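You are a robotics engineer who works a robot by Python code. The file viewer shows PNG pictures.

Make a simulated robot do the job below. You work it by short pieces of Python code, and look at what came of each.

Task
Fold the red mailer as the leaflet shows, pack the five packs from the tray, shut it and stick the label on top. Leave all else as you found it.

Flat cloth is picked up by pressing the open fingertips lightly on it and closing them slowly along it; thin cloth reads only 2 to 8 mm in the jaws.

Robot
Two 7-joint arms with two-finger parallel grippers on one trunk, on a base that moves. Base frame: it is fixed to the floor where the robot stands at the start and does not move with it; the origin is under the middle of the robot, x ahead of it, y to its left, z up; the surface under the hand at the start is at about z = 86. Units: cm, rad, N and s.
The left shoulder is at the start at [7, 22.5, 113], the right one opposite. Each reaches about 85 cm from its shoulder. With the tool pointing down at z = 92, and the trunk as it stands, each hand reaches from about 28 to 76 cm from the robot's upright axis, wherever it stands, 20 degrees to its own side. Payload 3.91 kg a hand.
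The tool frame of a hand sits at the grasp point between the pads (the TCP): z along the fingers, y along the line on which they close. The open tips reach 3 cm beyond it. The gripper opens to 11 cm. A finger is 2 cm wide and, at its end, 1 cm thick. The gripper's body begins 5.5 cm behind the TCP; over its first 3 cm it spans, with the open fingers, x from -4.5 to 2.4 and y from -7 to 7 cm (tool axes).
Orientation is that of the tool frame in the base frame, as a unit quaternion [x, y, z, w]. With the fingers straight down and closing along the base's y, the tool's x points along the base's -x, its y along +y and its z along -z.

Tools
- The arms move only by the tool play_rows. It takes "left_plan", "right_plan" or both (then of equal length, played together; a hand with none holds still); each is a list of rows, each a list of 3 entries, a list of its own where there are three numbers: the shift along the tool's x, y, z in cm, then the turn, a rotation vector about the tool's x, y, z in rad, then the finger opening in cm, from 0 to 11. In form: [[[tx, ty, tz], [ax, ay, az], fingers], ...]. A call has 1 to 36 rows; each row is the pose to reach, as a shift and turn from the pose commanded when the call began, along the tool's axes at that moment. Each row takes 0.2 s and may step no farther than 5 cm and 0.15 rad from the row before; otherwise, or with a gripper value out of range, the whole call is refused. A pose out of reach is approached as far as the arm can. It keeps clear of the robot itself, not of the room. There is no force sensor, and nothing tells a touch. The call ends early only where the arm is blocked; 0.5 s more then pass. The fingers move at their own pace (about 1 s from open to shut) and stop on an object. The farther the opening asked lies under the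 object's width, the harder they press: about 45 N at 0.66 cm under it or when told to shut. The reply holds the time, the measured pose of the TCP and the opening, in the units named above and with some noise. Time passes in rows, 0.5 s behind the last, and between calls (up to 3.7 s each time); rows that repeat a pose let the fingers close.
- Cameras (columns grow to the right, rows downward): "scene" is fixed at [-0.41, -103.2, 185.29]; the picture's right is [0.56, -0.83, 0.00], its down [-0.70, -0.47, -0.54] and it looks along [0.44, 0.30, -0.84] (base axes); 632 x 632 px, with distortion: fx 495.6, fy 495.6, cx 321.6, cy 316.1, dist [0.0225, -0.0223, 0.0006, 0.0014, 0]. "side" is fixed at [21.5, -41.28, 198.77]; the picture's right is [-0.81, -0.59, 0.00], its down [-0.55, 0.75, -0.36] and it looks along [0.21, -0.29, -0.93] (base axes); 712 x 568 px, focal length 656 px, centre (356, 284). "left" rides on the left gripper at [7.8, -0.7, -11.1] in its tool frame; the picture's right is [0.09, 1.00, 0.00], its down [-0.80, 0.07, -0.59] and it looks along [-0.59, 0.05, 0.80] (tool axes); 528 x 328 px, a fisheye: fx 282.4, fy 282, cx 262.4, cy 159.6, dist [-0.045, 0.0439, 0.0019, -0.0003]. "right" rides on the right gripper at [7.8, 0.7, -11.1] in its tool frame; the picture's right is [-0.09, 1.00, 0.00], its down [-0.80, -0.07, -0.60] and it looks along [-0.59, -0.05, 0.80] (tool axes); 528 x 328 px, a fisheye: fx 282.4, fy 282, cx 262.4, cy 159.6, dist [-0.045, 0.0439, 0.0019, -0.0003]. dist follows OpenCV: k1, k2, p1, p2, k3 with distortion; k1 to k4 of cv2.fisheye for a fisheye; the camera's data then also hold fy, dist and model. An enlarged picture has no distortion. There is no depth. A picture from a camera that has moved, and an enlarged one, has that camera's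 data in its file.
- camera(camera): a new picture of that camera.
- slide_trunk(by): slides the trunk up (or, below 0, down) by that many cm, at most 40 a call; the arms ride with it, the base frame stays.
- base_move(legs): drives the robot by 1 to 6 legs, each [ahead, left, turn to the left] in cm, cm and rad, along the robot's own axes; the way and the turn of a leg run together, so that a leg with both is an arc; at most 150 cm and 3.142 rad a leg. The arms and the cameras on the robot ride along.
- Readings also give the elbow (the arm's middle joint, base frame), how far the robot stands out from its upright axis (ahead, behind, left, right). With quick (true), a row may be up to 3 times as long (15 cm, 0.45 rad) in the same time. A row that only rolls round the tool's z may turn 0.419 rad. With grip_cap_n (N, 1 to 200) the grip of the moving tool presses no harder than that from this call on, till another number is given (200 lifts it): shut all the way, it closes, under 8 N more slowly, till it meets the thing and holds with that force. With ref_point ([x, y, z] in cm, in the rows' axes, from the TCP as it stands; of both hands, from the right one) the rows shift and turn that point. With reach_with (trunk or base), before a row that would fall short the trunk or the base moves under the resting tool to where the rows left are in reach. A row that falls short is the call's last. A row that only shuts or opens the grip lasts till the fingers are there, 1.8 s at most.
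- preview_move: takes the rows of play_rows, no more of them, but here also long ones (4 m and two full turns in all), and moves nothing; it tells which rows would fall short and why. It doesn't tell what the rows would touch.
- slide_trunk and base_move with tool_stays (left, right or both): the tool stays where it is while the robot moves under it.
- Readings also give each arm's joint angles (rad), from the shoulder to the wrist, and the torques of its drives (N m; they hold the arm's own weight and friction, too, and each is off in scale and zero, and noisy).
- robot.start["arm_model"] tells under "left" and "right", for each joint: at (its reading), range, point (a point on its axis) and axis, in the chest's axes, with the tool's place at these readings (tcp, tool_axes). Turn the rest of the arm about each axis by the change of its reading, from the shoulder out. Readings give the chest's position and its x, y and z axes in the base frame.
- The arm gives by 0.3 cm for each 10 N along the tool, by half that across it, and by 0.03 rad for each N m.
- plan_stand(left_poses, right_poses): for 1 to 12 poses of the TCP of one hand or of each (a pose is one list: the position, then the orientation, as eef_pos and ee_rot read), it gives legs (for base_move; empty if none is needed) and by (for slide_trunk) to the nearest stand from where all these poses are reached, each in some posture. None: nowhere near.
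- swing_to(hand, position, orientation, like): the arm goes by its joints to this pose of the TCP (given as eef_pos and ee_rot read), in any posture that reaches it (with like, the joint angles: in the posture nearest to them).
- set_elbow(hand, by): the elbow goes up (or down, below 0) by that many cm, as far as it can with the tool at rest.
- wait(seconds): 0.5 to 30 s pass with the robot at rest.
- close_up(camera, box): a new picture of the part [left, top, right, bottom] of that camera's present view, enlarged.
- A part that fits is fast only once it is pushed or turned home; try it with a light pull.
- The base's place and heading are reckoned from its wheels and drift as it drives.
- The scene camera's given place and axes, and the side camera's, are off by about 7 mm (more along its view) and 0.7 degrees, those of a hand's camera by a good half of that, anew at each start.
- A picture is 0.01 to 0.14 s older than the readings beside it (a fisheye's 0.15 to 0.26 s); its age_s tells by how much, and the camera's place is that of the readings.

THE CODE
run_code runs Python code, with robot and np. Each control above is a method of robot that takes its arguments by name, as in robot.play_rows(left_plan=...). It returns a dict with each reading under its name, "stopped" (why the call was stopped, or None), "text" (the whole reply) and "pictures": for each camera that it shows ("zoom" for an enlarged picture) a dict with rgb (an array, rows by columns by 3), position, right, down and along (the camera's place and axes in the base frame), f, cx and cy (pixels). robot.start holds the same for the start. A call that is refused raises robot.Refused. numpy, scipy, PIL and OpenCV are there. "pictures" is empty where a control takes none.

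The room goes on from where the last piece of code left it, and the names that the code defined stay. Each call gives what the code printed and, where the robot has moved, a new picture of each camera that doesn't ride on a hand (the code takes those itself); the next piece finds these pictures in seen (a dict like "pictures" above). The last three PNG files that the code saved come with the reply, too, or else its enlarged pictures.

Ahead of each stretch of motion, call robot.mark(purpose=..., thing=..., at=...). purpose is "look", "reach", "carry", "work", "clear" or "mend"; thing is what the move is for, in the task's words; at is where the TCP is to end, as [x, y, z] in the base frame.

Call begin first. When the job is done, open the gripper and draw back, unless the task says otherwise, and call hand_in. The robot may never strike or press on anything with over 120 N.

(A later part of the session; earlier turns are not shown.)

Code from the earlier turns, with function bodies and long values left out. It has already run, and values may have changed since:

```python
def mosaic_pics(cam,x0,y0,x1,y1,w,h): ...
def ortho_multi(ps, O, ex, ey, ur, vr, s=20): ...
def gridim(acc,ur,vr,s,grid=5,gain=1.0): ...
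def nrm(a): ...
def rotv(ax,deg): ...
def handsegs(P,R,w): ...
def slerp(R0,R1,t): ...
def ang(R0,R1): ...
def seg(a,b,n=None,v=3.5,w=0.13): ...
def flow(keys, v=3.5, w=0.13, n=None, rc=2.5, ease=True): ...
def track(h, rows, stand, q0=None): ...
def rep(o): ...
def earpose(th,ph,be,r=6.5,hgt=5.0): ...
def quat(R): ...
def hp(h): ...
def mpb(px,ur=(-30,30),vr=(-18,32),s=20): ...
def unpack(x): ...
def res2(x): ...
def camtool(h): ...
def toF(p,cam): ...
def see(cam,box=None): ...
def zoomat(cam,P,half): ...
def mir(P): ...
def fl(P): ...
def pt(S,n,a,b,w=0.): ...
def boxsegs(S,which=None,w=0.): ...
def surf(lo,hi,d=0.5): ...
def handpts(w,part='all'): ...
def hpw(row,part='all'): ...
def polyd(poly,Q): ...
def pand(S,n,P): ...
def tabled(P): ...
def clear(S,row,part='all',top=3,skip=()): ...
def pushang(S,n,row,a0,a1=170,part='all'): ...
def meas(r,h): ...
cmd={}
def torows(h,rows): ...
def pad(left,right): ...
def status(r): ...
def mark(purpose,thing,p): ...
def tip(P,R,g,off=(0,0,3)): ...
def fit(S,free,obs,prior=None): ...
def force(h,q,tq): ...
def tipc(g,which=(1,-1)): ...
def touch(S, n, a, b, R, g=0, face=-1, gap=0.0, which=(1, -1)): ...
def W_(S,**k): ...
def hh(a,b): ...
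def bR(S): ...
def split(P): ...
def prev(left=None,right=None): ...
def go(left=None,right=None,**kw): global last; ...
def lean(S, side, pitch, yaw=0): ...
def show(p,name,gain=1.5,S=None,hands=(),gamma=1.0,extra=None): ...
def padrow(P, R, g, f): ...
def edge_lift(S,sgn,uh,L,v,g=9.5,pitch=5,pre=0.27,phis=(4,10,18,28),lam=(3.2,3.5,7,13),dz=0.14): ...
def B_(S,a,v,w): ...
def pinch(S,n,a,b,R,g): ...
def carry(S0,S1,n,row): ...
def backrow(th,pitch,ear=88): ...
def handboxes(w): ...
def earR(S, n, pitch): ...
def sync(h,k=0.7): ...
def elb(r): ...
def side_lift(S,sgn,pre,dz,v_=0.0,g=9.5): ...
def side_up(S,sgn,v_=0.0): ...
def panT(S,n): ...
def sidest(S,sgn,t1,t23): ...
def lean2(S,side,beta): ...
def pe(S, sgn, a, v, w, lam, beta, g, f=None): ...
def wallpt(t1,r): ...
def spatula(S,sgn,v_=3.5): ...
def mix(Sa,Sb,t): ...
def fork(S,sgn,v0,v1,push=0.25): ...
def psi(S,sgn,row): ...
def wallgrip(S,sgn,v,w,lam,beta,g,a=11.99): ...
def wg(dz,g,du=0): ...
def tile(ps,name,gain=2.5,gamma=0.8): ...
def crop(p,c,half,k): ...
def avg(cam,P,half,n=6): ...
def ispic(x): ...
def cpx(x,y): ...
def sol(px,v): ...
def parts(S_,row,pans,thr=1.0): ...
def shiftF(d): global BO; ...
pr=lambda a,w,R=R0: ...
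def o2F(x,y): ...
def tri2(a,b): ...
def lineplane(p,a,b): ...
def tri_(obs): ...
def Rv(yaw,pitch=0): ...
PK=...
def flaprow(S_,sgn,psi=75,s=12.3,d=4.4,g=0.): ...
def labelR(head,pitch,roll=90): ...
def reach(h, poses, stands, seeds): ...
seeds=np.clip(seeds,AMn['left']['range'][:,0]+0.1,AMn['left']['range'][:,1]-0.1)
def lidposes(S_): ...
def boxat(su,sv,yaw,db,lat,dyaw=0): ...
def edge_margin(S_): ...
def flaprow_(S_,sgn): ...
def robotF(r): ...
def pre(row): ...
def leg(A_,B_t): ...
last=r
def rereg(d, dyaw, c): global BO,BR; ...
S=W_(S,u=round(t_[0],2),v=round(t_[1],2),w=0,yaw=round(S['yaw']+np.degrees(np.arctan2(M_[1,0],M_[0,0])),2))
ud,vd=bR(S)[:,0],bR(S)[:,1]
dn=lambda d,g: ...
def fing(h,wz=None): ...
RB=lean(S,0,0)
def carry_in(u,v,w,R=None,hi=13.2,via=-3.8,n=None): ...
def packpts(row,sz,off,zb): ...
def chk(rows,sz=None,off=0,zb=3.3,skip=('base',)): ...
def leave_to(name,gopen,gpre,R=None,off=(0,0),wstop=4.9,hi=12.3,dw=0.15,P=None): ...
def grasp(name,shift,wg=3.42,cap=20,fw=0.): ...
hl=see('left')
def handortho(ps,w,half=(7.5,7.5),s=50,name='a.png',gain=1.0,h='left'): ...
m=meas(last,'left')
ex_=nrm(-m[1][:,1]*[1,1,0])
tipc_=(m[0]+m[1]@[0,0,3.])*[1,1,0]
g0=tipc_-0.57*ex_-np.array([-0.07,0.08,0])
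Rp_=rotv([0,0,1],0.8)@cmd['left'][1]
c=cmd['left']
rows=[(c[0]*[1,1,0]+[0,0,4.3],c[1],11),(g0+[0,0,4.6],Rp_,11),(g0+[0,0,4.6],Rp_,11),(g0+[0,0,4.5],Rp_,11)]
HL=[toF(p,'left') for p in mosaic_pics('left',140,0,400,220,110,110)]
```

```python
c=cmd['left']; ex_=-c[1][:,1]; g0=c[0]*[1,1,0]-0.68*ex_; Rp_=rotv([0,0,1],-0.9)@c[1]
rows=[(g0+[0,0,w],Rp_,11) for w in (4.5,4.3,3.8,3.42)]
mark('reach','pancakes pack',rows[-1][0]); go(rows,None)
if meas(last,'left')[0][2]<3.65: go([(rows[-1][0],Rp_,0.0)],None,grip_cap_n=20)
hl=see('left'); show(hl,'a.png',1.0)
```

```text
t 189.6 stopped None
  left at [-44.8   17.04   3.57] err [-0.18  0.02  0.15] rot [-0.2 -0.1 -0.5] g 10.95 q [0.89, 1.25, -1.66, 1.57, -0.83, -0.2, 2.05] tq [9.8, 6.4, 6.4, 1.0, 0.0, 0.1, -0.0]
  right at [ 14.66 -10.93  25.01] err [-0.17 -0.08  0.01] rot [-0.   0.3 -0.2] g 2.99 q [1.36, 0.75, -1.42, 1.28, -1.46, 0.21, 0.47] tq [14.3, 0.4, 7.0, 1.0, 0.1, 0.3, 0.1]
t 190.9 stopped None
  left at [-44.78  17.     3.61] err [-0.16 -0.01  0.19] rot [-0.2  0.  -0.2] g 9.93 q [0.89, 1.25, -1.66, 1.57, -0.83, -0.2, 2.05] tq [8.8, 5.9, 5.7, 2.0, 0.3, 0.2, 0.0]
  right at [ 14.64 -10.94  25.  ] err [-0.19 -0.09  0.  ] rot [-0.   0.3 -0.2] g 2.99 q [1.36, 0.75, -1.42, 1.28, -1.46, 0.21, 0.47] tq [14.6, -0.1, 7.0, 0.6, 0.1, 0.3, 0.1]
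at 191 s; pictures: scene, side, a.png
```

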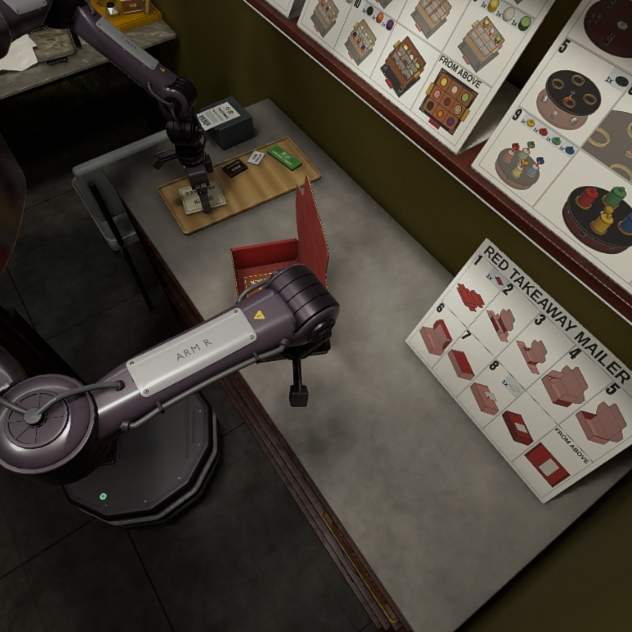

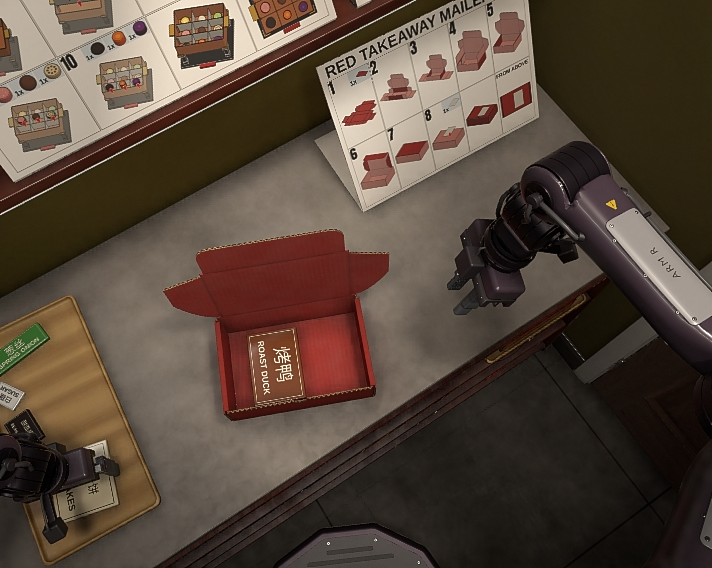

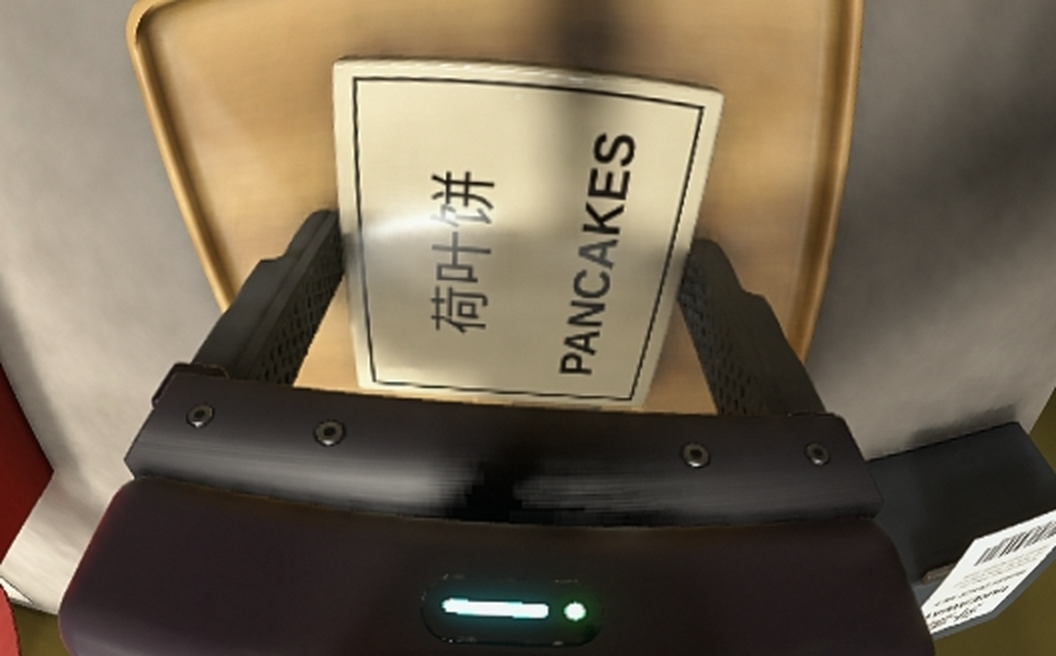

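```python
rows=carry_in(-3.8,0.7,5.0,via=-2.5); chk(rows,(9.9,10.9,1.0),0,3.45); prev(rows)
mark('carry','pancakes pack into the mailer',rows[-1][0])
go(rows,None)
hl=see('left'); show(hl,'a.png',1.0)
```

```text
[('table', 3.06, 20.8, 57.3), ('table', 4.68, 19.5, 56.1), ('table', 5.62, 17.1, 53.6), ('table', 6.62, 14.6, 51.0), ('table', 7.64, 12.0, 48.3), ('table', 8.73, 9.3, 45.5), ('table', 9.82, 6.9, 42.9), ('fL', 7.82, 4.5, 39.8), ('wL', 5.42, 2.5, 36.3), ('sL', 3.25, 2.6, 32.9), ('sL', 3.08, 2.6, 29.6), ('sL', 3.91, 2.5, 26.5), ('lid', 5.1, 2.4, 23.7), ('lid', 4.31, 2.5, 22.3), ('lid', 4.01, 2.2, 22.5), ('table', 3.23, 1.9, 22.7), ('table', 2.58, 1.9, 22.6), ('table', 2.23, 1.8, 22.6)]
18 rows: every row is in reach
t 195.5 stopped None
  left at [-9.1   7.89  5.11] err [-0.25 -0.18  0.11] rot [ 0.1 -0.1 -0.6] g 9.93 q [1.11, 0.24, -1.66, 0.97, -1.14, -0.26, 2.32] tq [19.0, -0.6, 6.8, 2.1, 0.1, 0.0, -0.0]
  right at [ 14.72 -10.98  24.98] err [-0.11 -0.13 -0.02] rot [-0.   0.3 -0.2] g 2.99 q [1.35, 0.76, -1.42, 1.29, -1.45, 0.21, 0.47] tq [14.6, 0.2, 7.0, 0.7, 0.1, 0.3, 0.1]
at 196 s; pictures: scene, side, a.png
```

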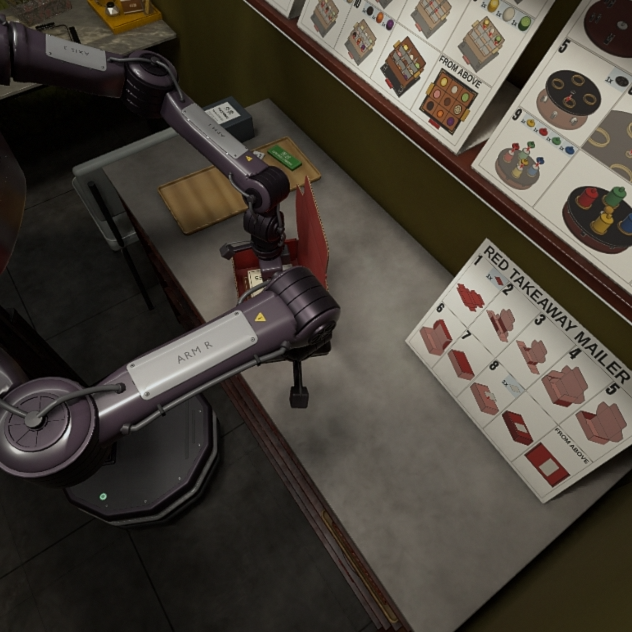

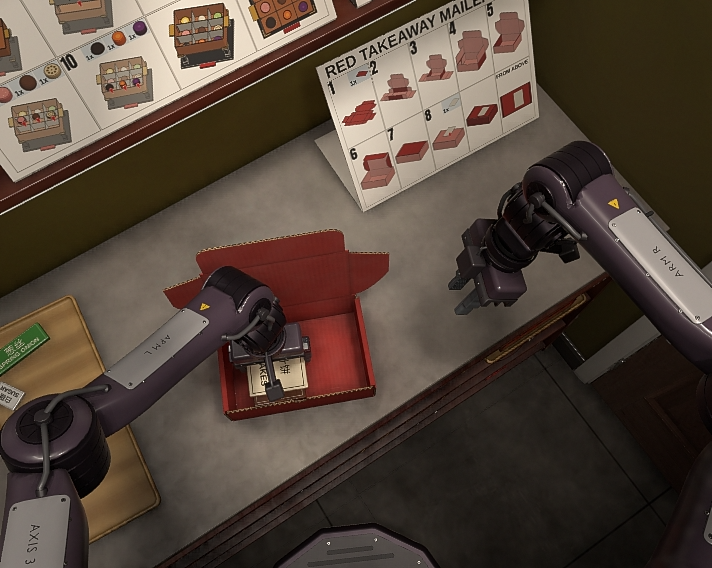

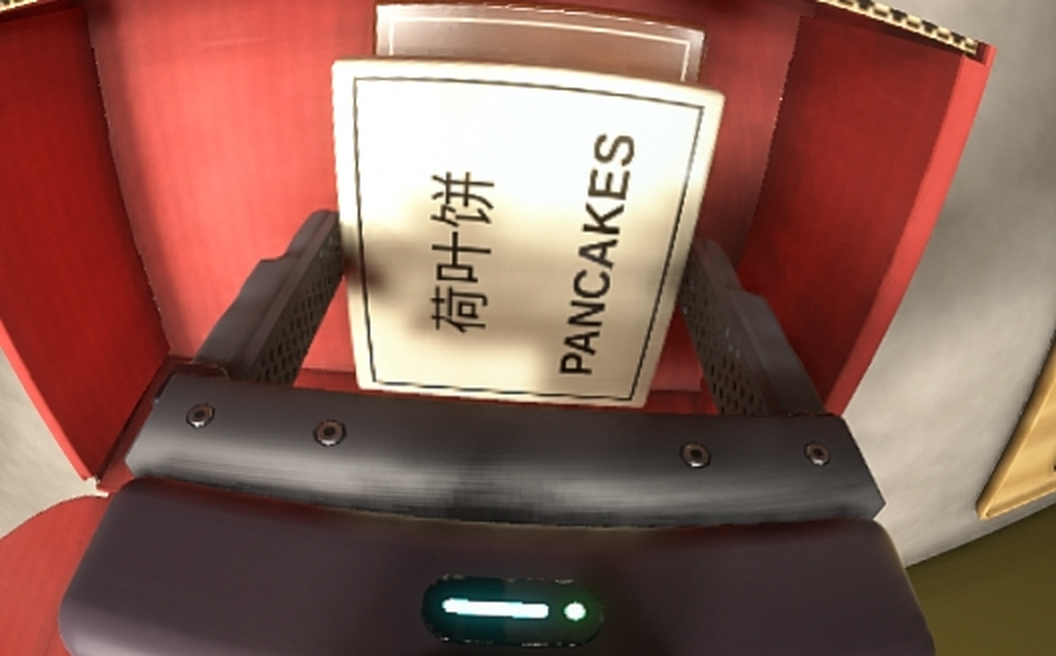

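```python
rel,rows=leave_to('bean',10.75,5.6,dw=0.3,off=tuple(-0.5*rotv([0,0,1],-8)[:2,1]),wstop=4.8); chk(rows); prev(rel+rows)
mark('clear','pancakes pack',rel[-1][0]); go(rel,None)
mark('reach','bean sauce pack',rows[-1][0]); go(rows,None)
HL=[toF(p,'left') for p in mosaic_pics('left',170,20,370,220,110,110)]; px2F=handortho(HL,1.12,half=(6,6),s=70,gain=1.3)
```

```text
[('iL', 0.89, 0.0, 22.0), ('iL', 1.38, 0.0, 21.5), ('sL', 1.34, 0.0, 22.3), ('sL', 1.83, 0.0, 24.6), ('wL', 3.39, 0.0, 27.5), ('iL', 3.82, 0.0, 31.3), ('sL', 2.06, 0.0, 34.7), ('wL', 3.43, 0.0, 38.0), ('wL', 6.78, 0.0, 41.3), ('table', 8.69, 0.0, 44.6), ('table', 8.04, 0.0, 47.8), ('table', 7.39, 0.0, 51.0), ('table', 6.75, 0.0, 54.3), ('table', 6.14, 0.0, 57.3), ('table', 5.57, 0.0, 60.2), ('table', 5.02, 0.0, 63.0), ('table', 4.06, 0.0, 65.1), ('table', 2.03, 0.0, 65.6)]
20 rows: every row is in reach
t 196.6 stopped None
  left at [-8.95  7.85  4.76] err [-0.1  -0.22  0.06] rot [ 0.1 -0.1 -0.6] g 10.73 q [1.1, 0.23, -1.66, 0.95, -1.14, -0.26, 2.31] tq [18.5, -0.6, 6.0, 2.0, 0.0, -0.1, -0.0]
  right at [ 14.72 -10.98  24.98] err [-0.11 -0.13 -0.02] rot [-0.   0.3 -0.2] g 2.99 q [1.35, 0.76, -1.42, 1.29, -1.45, 0.21, 0.47] tq [14.7, 0.1, 7.0, 0.8, 0.1, 0.3, 0.1]
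t 201.3 stopped None
  left at [-46.33  30.32   4.59] err [-0.13  0.06 -0.21] rot [-0.  -0.3 -0.5] g 5.57 q [0.99, 1.06, -1.6, 1.0, -0.96, 0.04, 2.1] tq [12.9, 6.5, 5.9, -0.4, 0.1, -0.2, -0.0]
  right at [ 14.63 -10.92  25.05] err [-0.2  -0.07  0.05] rot [-0.   0.3 -0.2] g 2.99 q [1.36, 0.75, -1.42, 1.28, -1.45, 0.21, 0.47] tq [14.6, 0.2, 7.1, 1.0, 0.1, 0.2, 0.1]
at 201 s; pictures: scene, side, a.png
```

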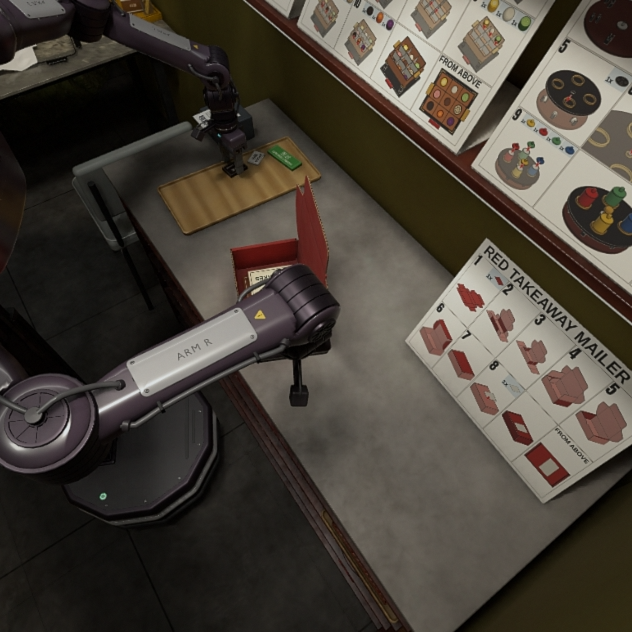

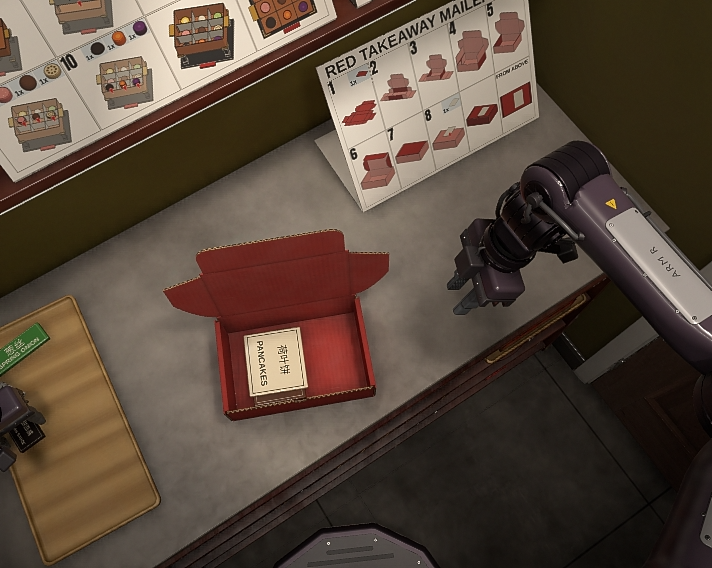

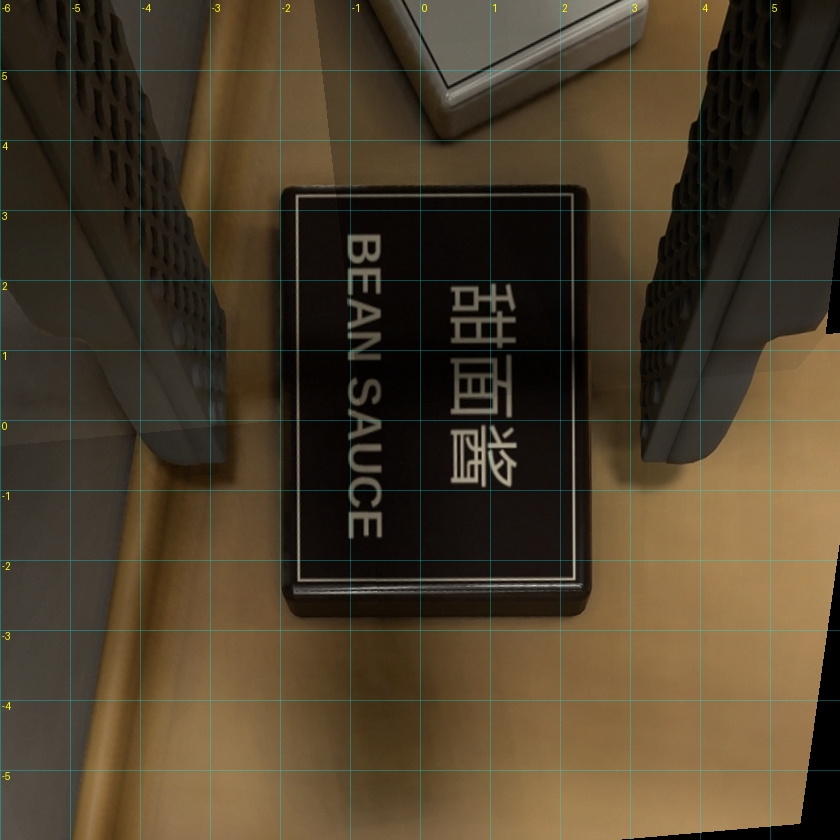

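```python
def grasp(name,dx,dy,g,wg=3.55,cap=20,dyaw=0):
    c=cmd['left']; ex_=nrm(-c[1][:,1]*[1,1,0]); ey_=np.cross([0,0,1.],ex_); g0=c[0]*[1,1,0]+dx*ex_+dy*ey_; w0=c[0][2]; R_=rotv([0,0,1],dyaw)@c[1]
    e=meas(last,'left')[0][2]-w0
    rows=[(g0+[0,0,w],R_,g) for w in (w0-0.1,w0-0.3,wg-e+0.4,wg-e)]
    mark('reach',name,rows[-1][0]); go(rows,None)
    if meas(last,'left')[0][2]<wg+0.3: go([(rows[-1][0],R_,0.0)],None,grip_cap_n=cap)
    else: print('NOT DOWN')
grasp('bean sauce pack',0.13,-0.5,5.2,wg=3.42)
hl=see('left'); show(hl,'a.png',1.0)
```

```text
t 202.3 stopped None
  left at [-46.11  29.6    3.66] err [ 0.03 -0.15  0.04] rot [-0.1 -0.2 -0.5] g 5.19 q [0.96, 1.04, -1.6, 1.0, -0.94, 0.04, 2.11] tq [13.4, 6.7, 6.0, -0.3, 0.1, -0.1, -0.0]
  right at [ 14.63 -10.93  25.05] err [-0.2  -0.08  0.05] rot [-0.   0.3 -0.2] g 2.99 q [1.36, 0.75, -1.42, 1.28, -1.45, 0.21, 0.47] tq [14.5, 0.4, 7.0, 1.2, 0.1, 0.3, 0.1]
t 203.4 stopped None
  left at [-46.24  29.79   3.53] err [-0.1   0.04 -0.09] rot [ 0.   0.  -0.5] g 4.41 q [0.96, 1.04, -1.6, 0.99, -0.94, 0.04, 2.11] tq [13.8, 6.0, 5.4, -1.0, -0.1, -0.0, -0.0]
  right at [ 14.62 -10.94  25.05] err [-0.21 -0.09  0.05] rot [-0.   0.3 -0.2] g 2.99 q [1.36, 0.75, -1.42, 1.28, -1.45, 0.21, 0.47] tq [14.4, 0.2, 7.0, 0.8, 0.1, 0.3, 0.0]
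at 203 s; pictures: scene, side, a.png
```

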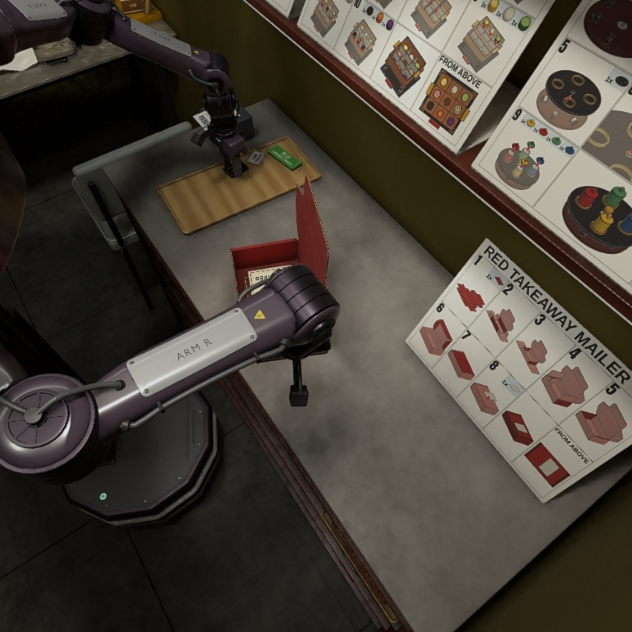

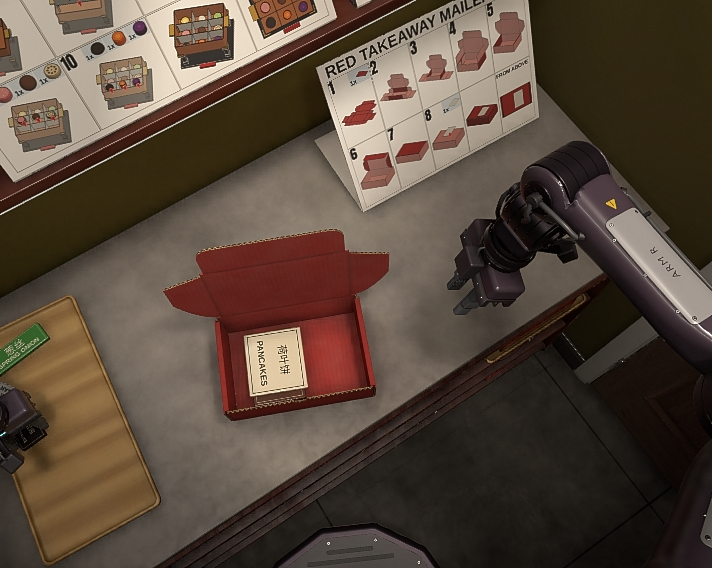

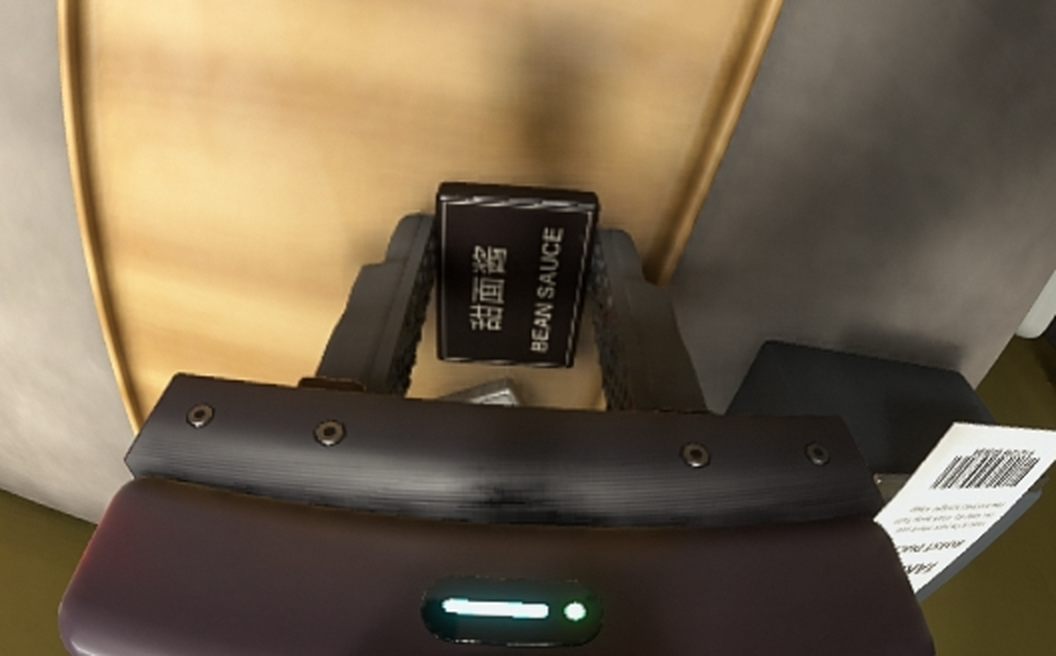

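```python
rows=carry_in(5.6,2.2,3.35,via=-2.5,hi=12.8); chk(rows,(4.4,6,1.0),0.9,3.4); prev(rows)
```

```text
[('table', 3.17, 31.1, 65.2), ('table', 4.68, 29.8, 63.6), ('table', 5.38, 27.0, 60.8), ('table', 6.05, 24.2, 57.9), ('table', 6.77, 21.3, 54.9), ('table', 7.52, 18.2, 51.8), ('table', 8.29, 15.1, 48.6), ('table', 9.08, 11.9, 45.3), ('fL', 8.64, 8.9, 42.0), ('wL', 7.13, 5.7, 38.6), ('wL', 4.18, 2.9, 35.1), ('sL', 2.62, 2.2, 31.6), ('sL', 2.8, 2.3, 28.3), ('iL', 4.84, 3.6, 24.9), ('lid', 5.37, 5.1, 21.8), ('lid', 4.52, 4.2, 18.7), ('lid', 3.69, 3.4, 15.7), ('lid', 2.99, 2.7, 13.4), ('lid', 2.6, 2.3, 13.1), ('lid', 2.34, 2.1, 13.5), ('table', 1.58, 1.8, 13.2), ('table', 0.93, 1.8, 13.1), ('table', 0.58, 1.8, 13.1)]
23 rows: every row is in reach
at 203 s; pictures: scene, side
```

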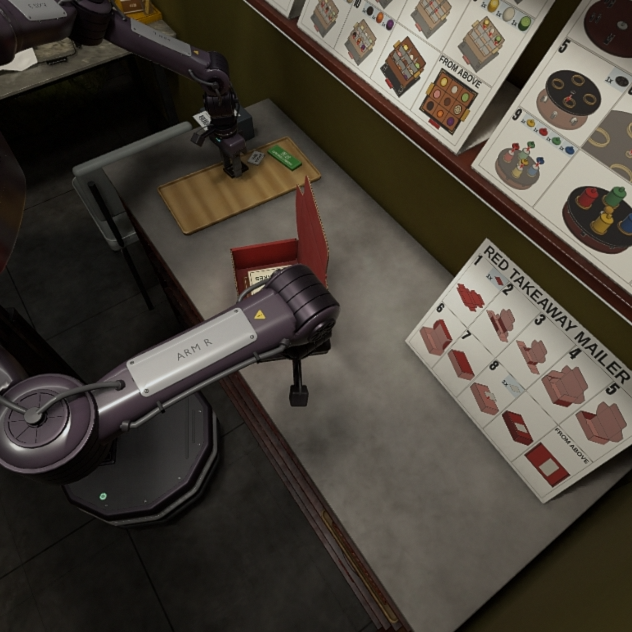

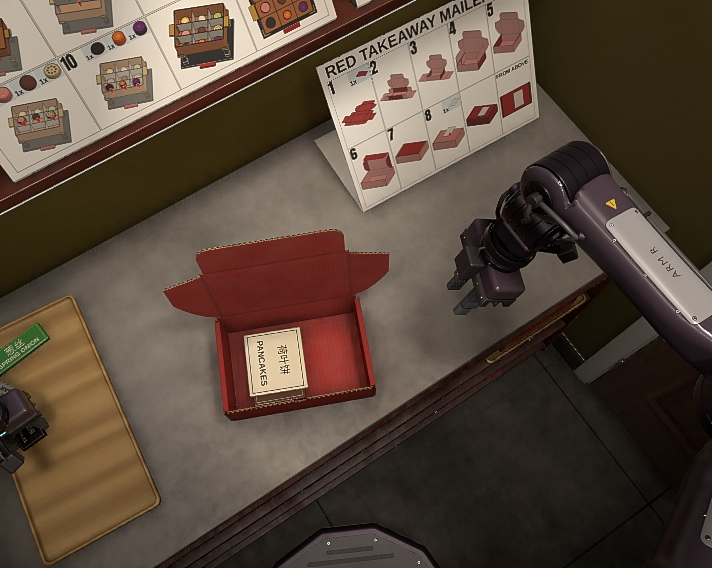

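```python
mark('carry','bean sauce pack into the mailer',rows[-1][0]); go(rows,None)
rel,rows=leave_to('sugar',5.2,4.5,dw=0.2,off=tuple(-1.2*rotv([0,0,1],18.6)[:2,1]),wstop=4.7); chk(rows)
prev(rel+rows+[(rows[-1][0]-[0,0,1.4],rows[-1][1],4.5)])
A1=robotF(last); print(A1)
for hz in (143,136,132,128,124):
    st=[(A1[0],A1[1],hz,A1[2])]
    print(hz,[round(float(reach('left',[P],st,seeds)[0][0]),2) for P in [(np.array([*PK['sugar'][0],3.3]),Rv(18.6)),(np.array([*PK['onion'][0],3.3]),Rv(-94.5)),(np.array([*PK['onion'][0],3.3]),Rv(85.5)),(np.array([-40.5,43.5,3.3]),Rv(-94.5)),(B_(S,5.6,-3.6,3.3),RB),(B_(S,5.6,-3.6,13),RB),(B_(S,-4,0,6),RB),(B_(S,-15,-3,13),RB)]])
```

```text
t 209.3 stopped None
  left at [-0.22  3.31  3.47] err [ 0.24 -0.26  0.12] rot [ 0.2  0.2 -0.2] g 4.41 q [1.15, -0.3, -2.22, 0.36, -1.0, 0.29, 2.51] tq [16.5, -2.9, 2.0, -2.4, 0.2, -0.2, -0.0]
  right at [ 14.71 -11.05  25.07] err [-0.12 -0.2   0.07] rot [-0.   0.3 -0.2] g 2.99 q [1.36, 0.75, -1.42, 1.29, -1.45, 0.21, 0.47] tq [14.2, 0.1, 6.8, 0.7, 0.2, 0.3, 0.0]
[('iR', 1.86, 0.0, 13.3), ('iR', 1.9, 0.0, 13.3), ('iR', 2.64, 0.0, 13.2), ('lid', 3.61, 0.0, 15.1), ('lid', 4.6, 0.0, 17.9), ('lid', 5.65, 0.0, 20.8), ('iL', 3.23, 0.0, 23.9), ('sL', 2.19, 0.0, 27.3), ('sL', 2.85, 0.0, 30.6), ('sL', 2.07, 0.0, 34.0), ('wL', 3.77, 0.0, 37.3), ('wL', 6.93, 0.0, 40.7), ('table', 8.83, 0.0, 44.0), ('table', 8.22, 0.0, 47.2), ('table', 7.62, 0.0, 49.7), ('table', 7.02, 0.0, 52.3), ('table', 6.45, 0.0, 54.8), ('table', 5.92, 0.0, 57.2), ('table', 5.38, 0.0, 59.7), ('table', 4.88, 0.0, 62.1), ('table', 3.95, 0.0, 63.8), ('table', 1.93, 0.0, 64.4)]
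25 rows: every row is in reach
(np.float64(-36.93032286442056), np.float64(-37.23901138430891), np.float64(-41.006687746293935))
143 [0.33, -0.45, -0.45, -0.44, 0.31, 0.2, 0.38, 0.2]
136 [0.56, -0.13, -0.14, -0.11, 0.23, 0.12, 0.26, 0.11]
132 [0.41, 0.07, 0.27, 0.07, 0.18, 0.11, 0.16, 0.1]
128 [0.28, 0.19, 0.48, 0.21, 0.14, 0.1, 0.11, 0.11]
124 [0.16, 0.31, 0.36, 0.33, 0.12, 0.08, 0.11, 0.1]
at 209 s; pictures: scene, side
```

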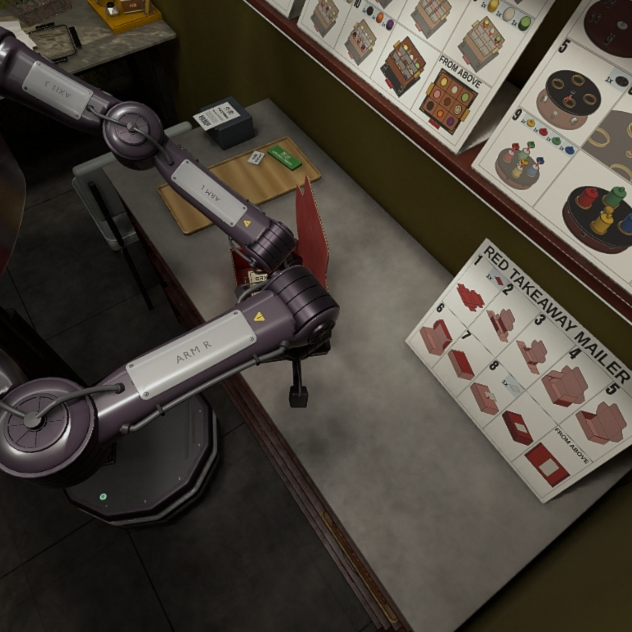

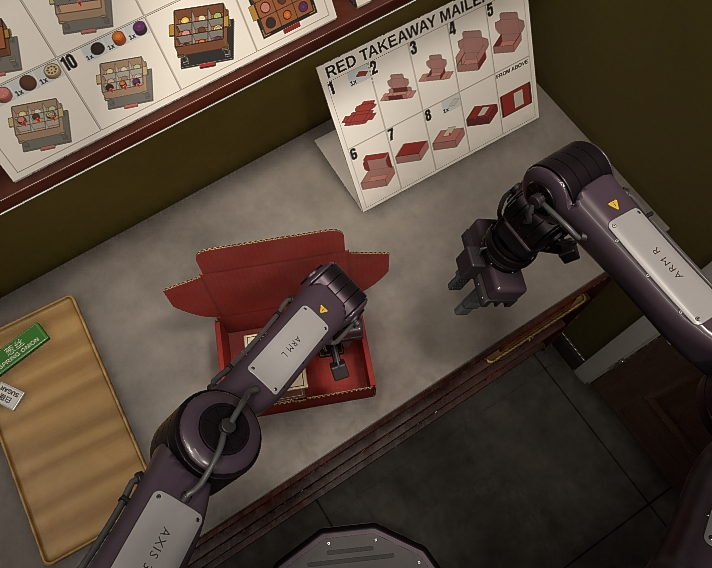

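```python
mark('clear','bean sauce pack',rel[-1][0]); go(rel,None)
mark('reach','sugar pack',rows[-1][0]); go(rows,None)
HL=[toF(p,'left') for p in mosaic_pics('left',170,20,370,220,110,110)]; px2F=handortho(HL,0.9,half=(6,6),s=70,gain=1.3)
```

```text
t 210.5 stopped None
  left at [-0.09  3.22  3.07] err [ 0.37 -0.34 -0.08] rot [ 0.1  0.3 -0.3] g 5.17 q [1.13, -0.33, -2.26, 0.3, -0.99, 0.33, 2.51] tq [18.4, -3.0, 2.0, -2.4, 0.1, -0.1, -0.0]
  right at [ 14.8  -10.92  25.01] err [-0.03 -0.07  0.01] rot [-0.   0.3 -0.2] g 2.99 q [1.36, 0.75, -1.42, 1.29, -1.45, 0.21, 0.48] tq [14.1, 0.1, 7.0, 0.6, 0.1, 0.3, 0.0]
t 216.8 stopped None
  left at [-44.32  36.58   4.82] err [-0.1  -0.16  0.12] rot [ 0.2  0.1 -0.3] g 4.51 q [1.16, 0.73, -2.05, 0.48, -0.87, 0.46, 2.62] tq [16.7, 3.8, 2.2, -4.1, 0.2, 0.0, -0.0]
  right at [ 14.63 -10.82  25.07] err [-0.19  0.03  0.07] rot [-0.   0.3 -0.2] g 2.99 q [1.35, 0.76, -1.42, 1.28, -1.45, 0.21, 0.47] tq [14.6, 0.2, 7.0, 0.6, 0.1, 0.3, 0.0]
at 217 s; pictures: scene, side, a.png
```

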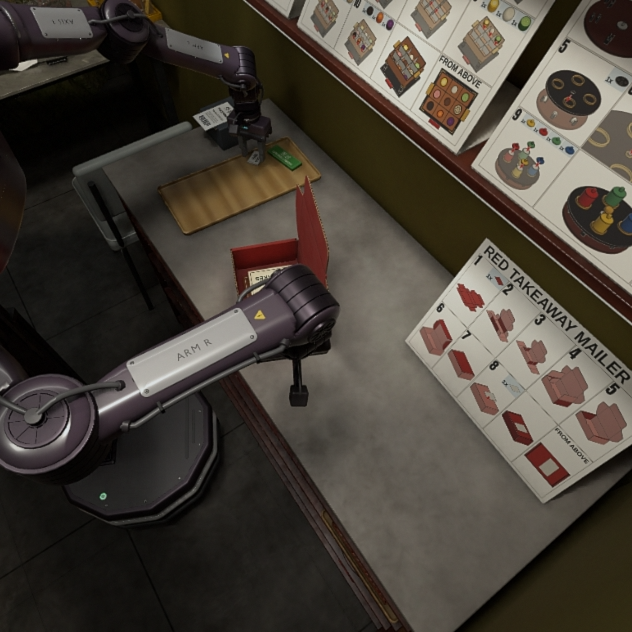

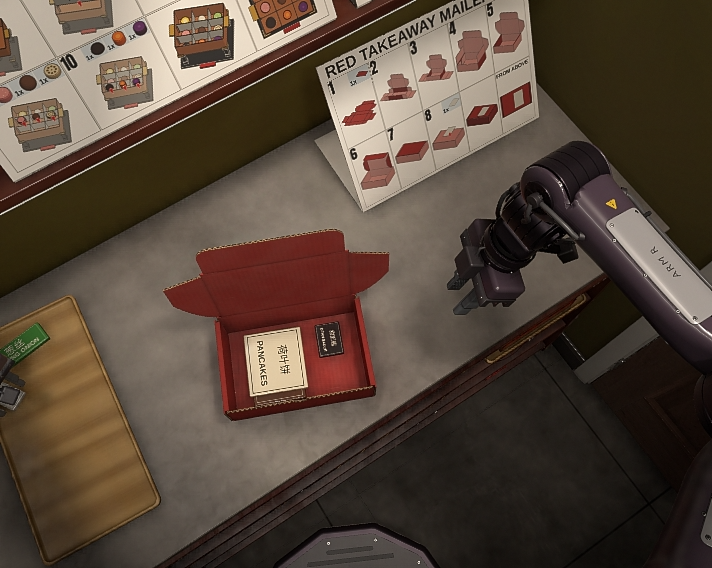

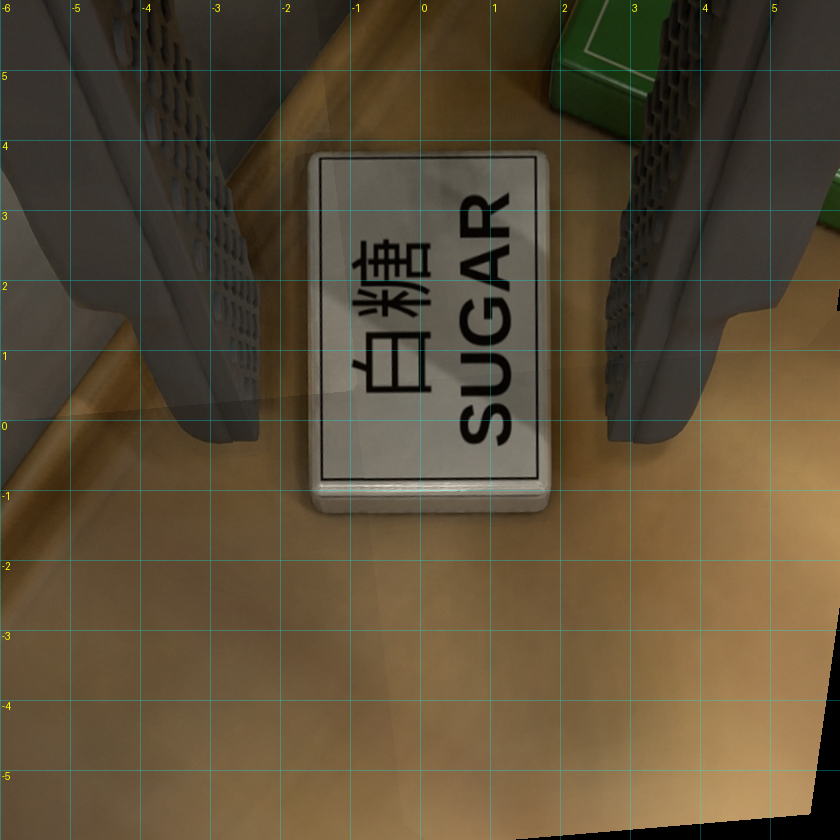

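```python
grasp('sugar pack',0.0,0.0,4.15,wg=3.35)
hl=see('left'); show(hl,'a.png',1.0)
```

```text
t 218.0 stopped None
  left at [-44.23  36.77   3.26] err [-0.02  0.03  0.04] rot [ 0.1  0.  -0.3] g 4.11 q [1.09, 0.64, -2.1, 0.33, -0.82, 0.56, 2.64] tq [17.4, 4.5, 1.4, -4.3, 0.1, -0.1, -0.0]
  right at [ 14.67 -10.82  25.05] err [-0.15  0.04  0.05] rot [-0.   0.3 -0.2] g 2.99 q [1.35, 0.76, -1.42, 1.29, -1.45, 0.21, 0.47] tq [14.6, 0.6, 7.0, 1.1, 0.1, 0.3, 0.1]
t 219.2 stopped None
  left at [-44.21  36.76   3.29] err [0.01 0.02 0.07] rot [-0.2 -0.1 -0.4] g 3.42 q [1.09, 0.64, -2.1, 0.33, -0.82, 0.56, 2.63] tq [17.6, 4.3, 1.3, -4.2, -0.1, -0.1, -0.1]
  right at [ 14.68 -10.83  25.05] err [-0.15  0.03  0.05] rot [-0.   0.3 -0.2] g 2.99 q [1.35, 0.76, -1.42, 1.28, -1.45, 0.21, 0.47] tq [14.7, 0.0, 6.9, 0.6, 0.1, 0.3, 0.0]
at 219 s; pictures: scene, side, a.png
```

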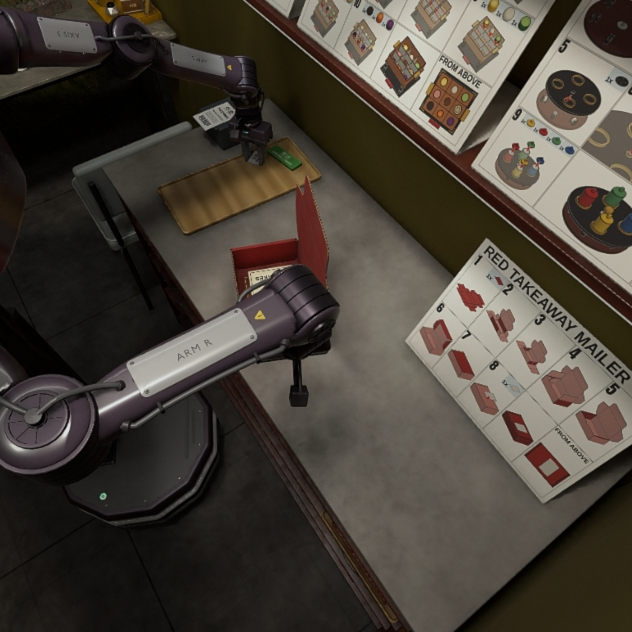

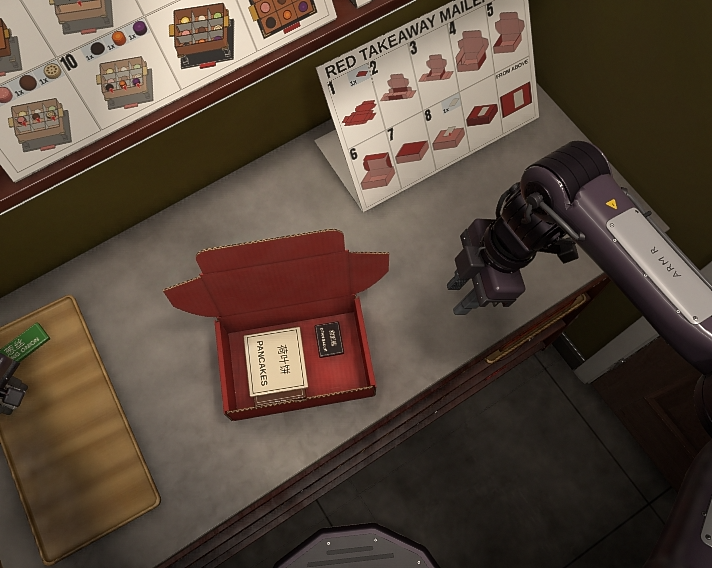

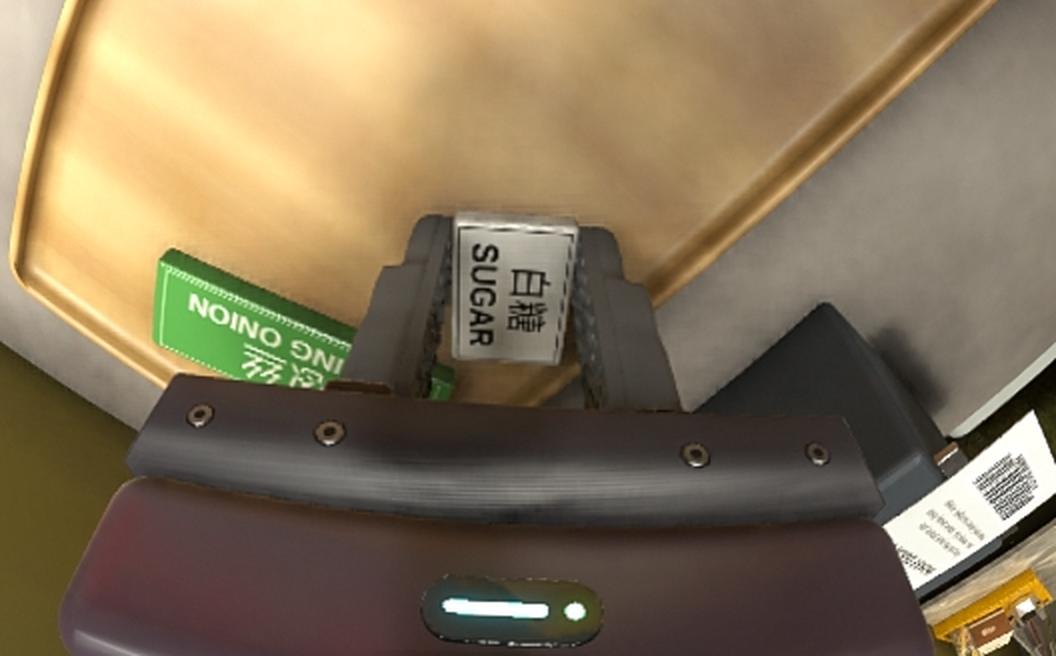

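```python
c=cmd['left']; g=c[2]
rows=flow([c,(c[0]+[0,0,3.5],c[1],g),(B_(S,-23,-4.5,14),slerp(c[1],RB,0.6),g),(B_(S,-2,-4.3,18.2),RB,g),(B_(S,5.5,-4.2,18.4),RB,g)],v=3.6,rc=2.0)
chk(rows,(3.4,5,0.8),1.2,3.2); prev(rows)
mark('carry','sugar pack into the mailer',B_(S,5.5,-4.2,3.1)); go(rows,None)
def trunk(by,**kw):
    global last
    r=robot.slide_trunk(by=by,**kw); z0=last['chest position'][2]; last=r; dz=r['chest position'][2]-z0
    for h in cmd: cmd[h]=(cmd[h][0]+[0,0,dz],cmd[h][1],cmd[h][2])
    print('t',r['t'],r['stopped'],'chest',r['chest position']); status(r)
trunk(-14)
hl=see('left'); show(hl,'a.png',1.0)
```

```text
[('table', 2.77, 32.2, 64.2), ('table', 4.32, 30.5, 63.0), ('table', 5.07, 28.1, 60.7), ('table', 5.82, 25.6, 58.3), ('table', 6.62, 23.1, 55.8), ('table', 7.42, 20.8, 53.5), ('table', 8.28, 18.6, 51.0), ('table', 9.16, 16.0, 48.6), ('table', 10.01, 13.1, 45.7), ('fL', 9.63, 10.1, 42.4), ('wL', 8.28, 7.5, 39.2), ('sL', 6.23, 5.6, 36.0), ('sL', 5.43, 5.2, 32.8), ('sL', 6.01, 5.8, 29.7), ('sL', 7.09, 6.6, 26.8), ('front', 7.91, 7.6, 23.8), ('front', 8.41, 8.1, 20.9), ('front', 8.59, 8.3, 18.2), ('front', 8.66, 8.4, 15.6), ('front', 8.73, 8.5, 13.3)]
20 rows: every row is in reach
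t 223.7 stopped None
  left at [-4.5  -1.97 18.52] err [-0.08 -0.51  0.12] rot [ 0.3  0.1 -0.5] g 3.42 q [1.47, 0.13, -1.81, 1.36, -1.3, -0.05, 2.86] tq [17.8, -0.2, 8.2, -0.3, 0.1, 0.0, -0.0]
  right at [ 14.84 -10.98  24.92] err [ 0.01 -0.12 -0.08] rot [-0.   0.3 -0.2] g 2.99 q [1.36, 0.76, -1.42, 1.29, -1.46, 0.21, 0.48] tq [14.7, -0.2, 7.2, 1.1, 0.1, 0.2, 0.1]
t 226.0 None chest [9.34, -23.1, 129.07]
  left at [-4.58 -2.08  4.57] err [-0.16 -0.62 -0.06] rot [ 0.   0.  -0.5] g 3.42 q [1.48, 0.13, -1.83, 1.36, -1.28, -0.04, 2.86] tq [18.2, -1.0, 7.7, -0.2, 0.2, -0.1, -0.1]
  right at [ 14.75 -11.05  11.13] err [-0.08 -0.2  -0.1 ] rot [-0.   0.3 -0.2] g 2.99 q [1.36, 0.75, -1.44, 1.29, -1.45, 0.22, 0.47] tq [14.3, -0.1, 6.6, 0.6, 0.2, 0.3, 0.0]
at 226 s; pictures: scene, side, a.png
```

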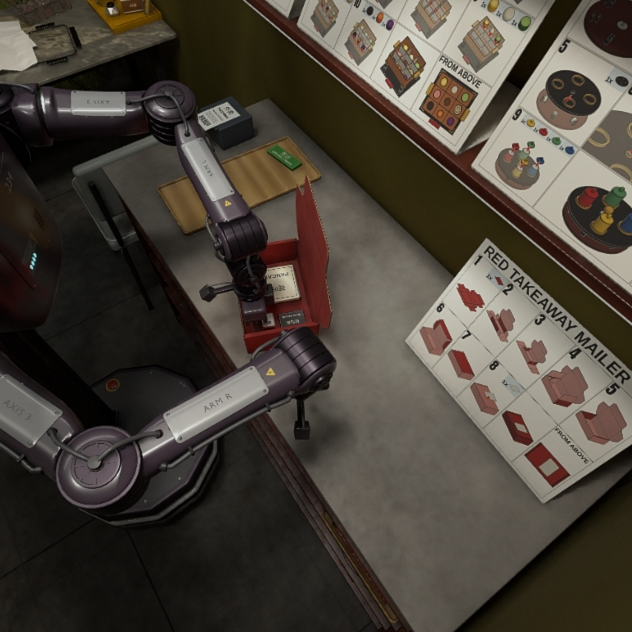

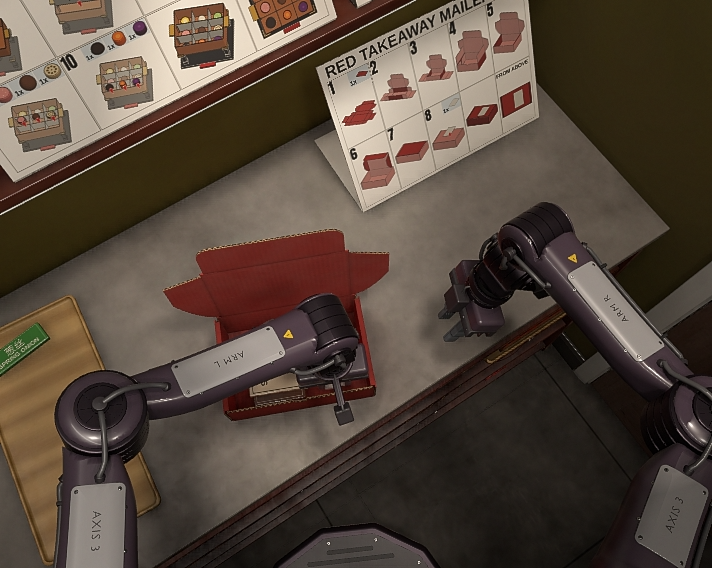

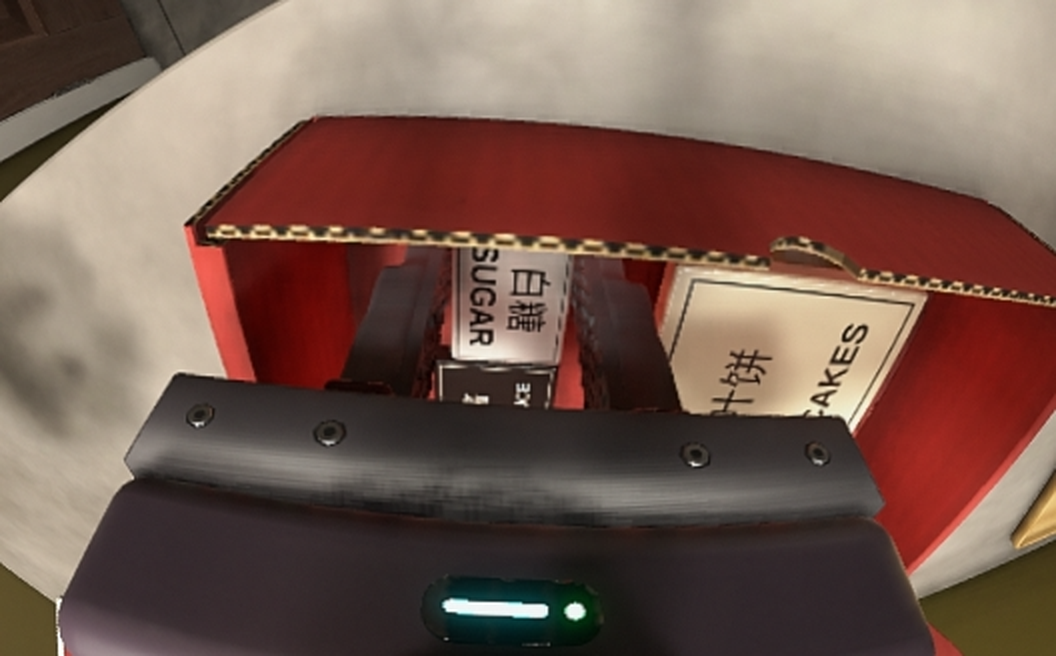

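```python
c=cmd['left']; p=c[0]+0.45*vd
mark('carry','sugar pack into the mailer',p-[0,0,1.4])
rows0=[(p-[0,0,0.7],c[1],c[2]),(p-[0,0,1.2],c[1],c[2]),(p-[0,0,1.45],c[1],c[2]),(p-[0,0,1.45],c[1],4.2)]
go(rows0,None)
rel,rows=leave_to('onion',4.2,5.3,dw=0.0,off=(-0.3,0),wstop=4.7); chk(rows); prev(rows+[(rows[-1][0]-[0,0,1.4],rows[-1][1],5.3)])
```

```text
t 227.9 stopped None
  left at [-4.33 -1.45  3.04] err [-0.19 -0.35 -0.14] rot [-0.1  0.  -0.5] g 4.23 q [1.45, 0.12, -1.85, 1.3, -1.25, -0.04, 2.82] tq [17.0, 0.6, 6.1, -0.3, -0.5, -0.3, -0.1]
  right at [ 14.72 -11.13  10.95] err [-0.11 -0.28 -0.28] rot [-0.   0.3 -0.2] g 2.99 q [1.36, 0.75, -1.44, 1.28, -1.45, 0.22, 0.47] tq [14.5, -0.3, 6.8, 0.6, 0.2, 0.3, 0.0]
[('iR', 2.46, 0.0, 13.1), ('iR', 2.48, 0.0, 12.9), ('iR', 3.2, 0.0, 13.1), ('front', 3.53, 0.0, 14.9), ('front', 3.65, 0.0, 17.9), ('front', 3.78, 0.0, 21.0), ('iL', 3.36, 0.0, 24.3), ('sL', 2.2, 0.0, 27.4), ('sL', 2.53, 0.0, 30.6), ('sL', 2.06, 0.0, 33.9), ('wL', 3.77, 0.0, 37.2), ('wL', 6.6, 0.0, 40.4), ('table', 8.88, 0.0, 43.4), ('table', 8.33, 0.0, 46.4), ('table', 7.78, 0.0, 49.4), ('table', 7.26, 0.0, 52.3), ('table', 6.72, 0.0, 55.3), ('table', 6.22, 0.0, 58.1), ('table', 5.73, 0.0, 60.9), ('table', 5.27, 0.0, 63.5), ('table', 4.82, 0.0, 66.1), ('table', 3.94, 0.0, 67.8), ('table', 1.93, 0.0, 68.3)]
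24 rows: left hand would fall short: row 22, 23, 24 (row 22: joint 3 at its end (1 is at the shoulder); short by 0.4 cm and 0.0 rad; another posture of the arm reaches the last pose; with reach_with the robot looks for a place from which the rows are in reach)
at 228 s; pictures: scene, side
```

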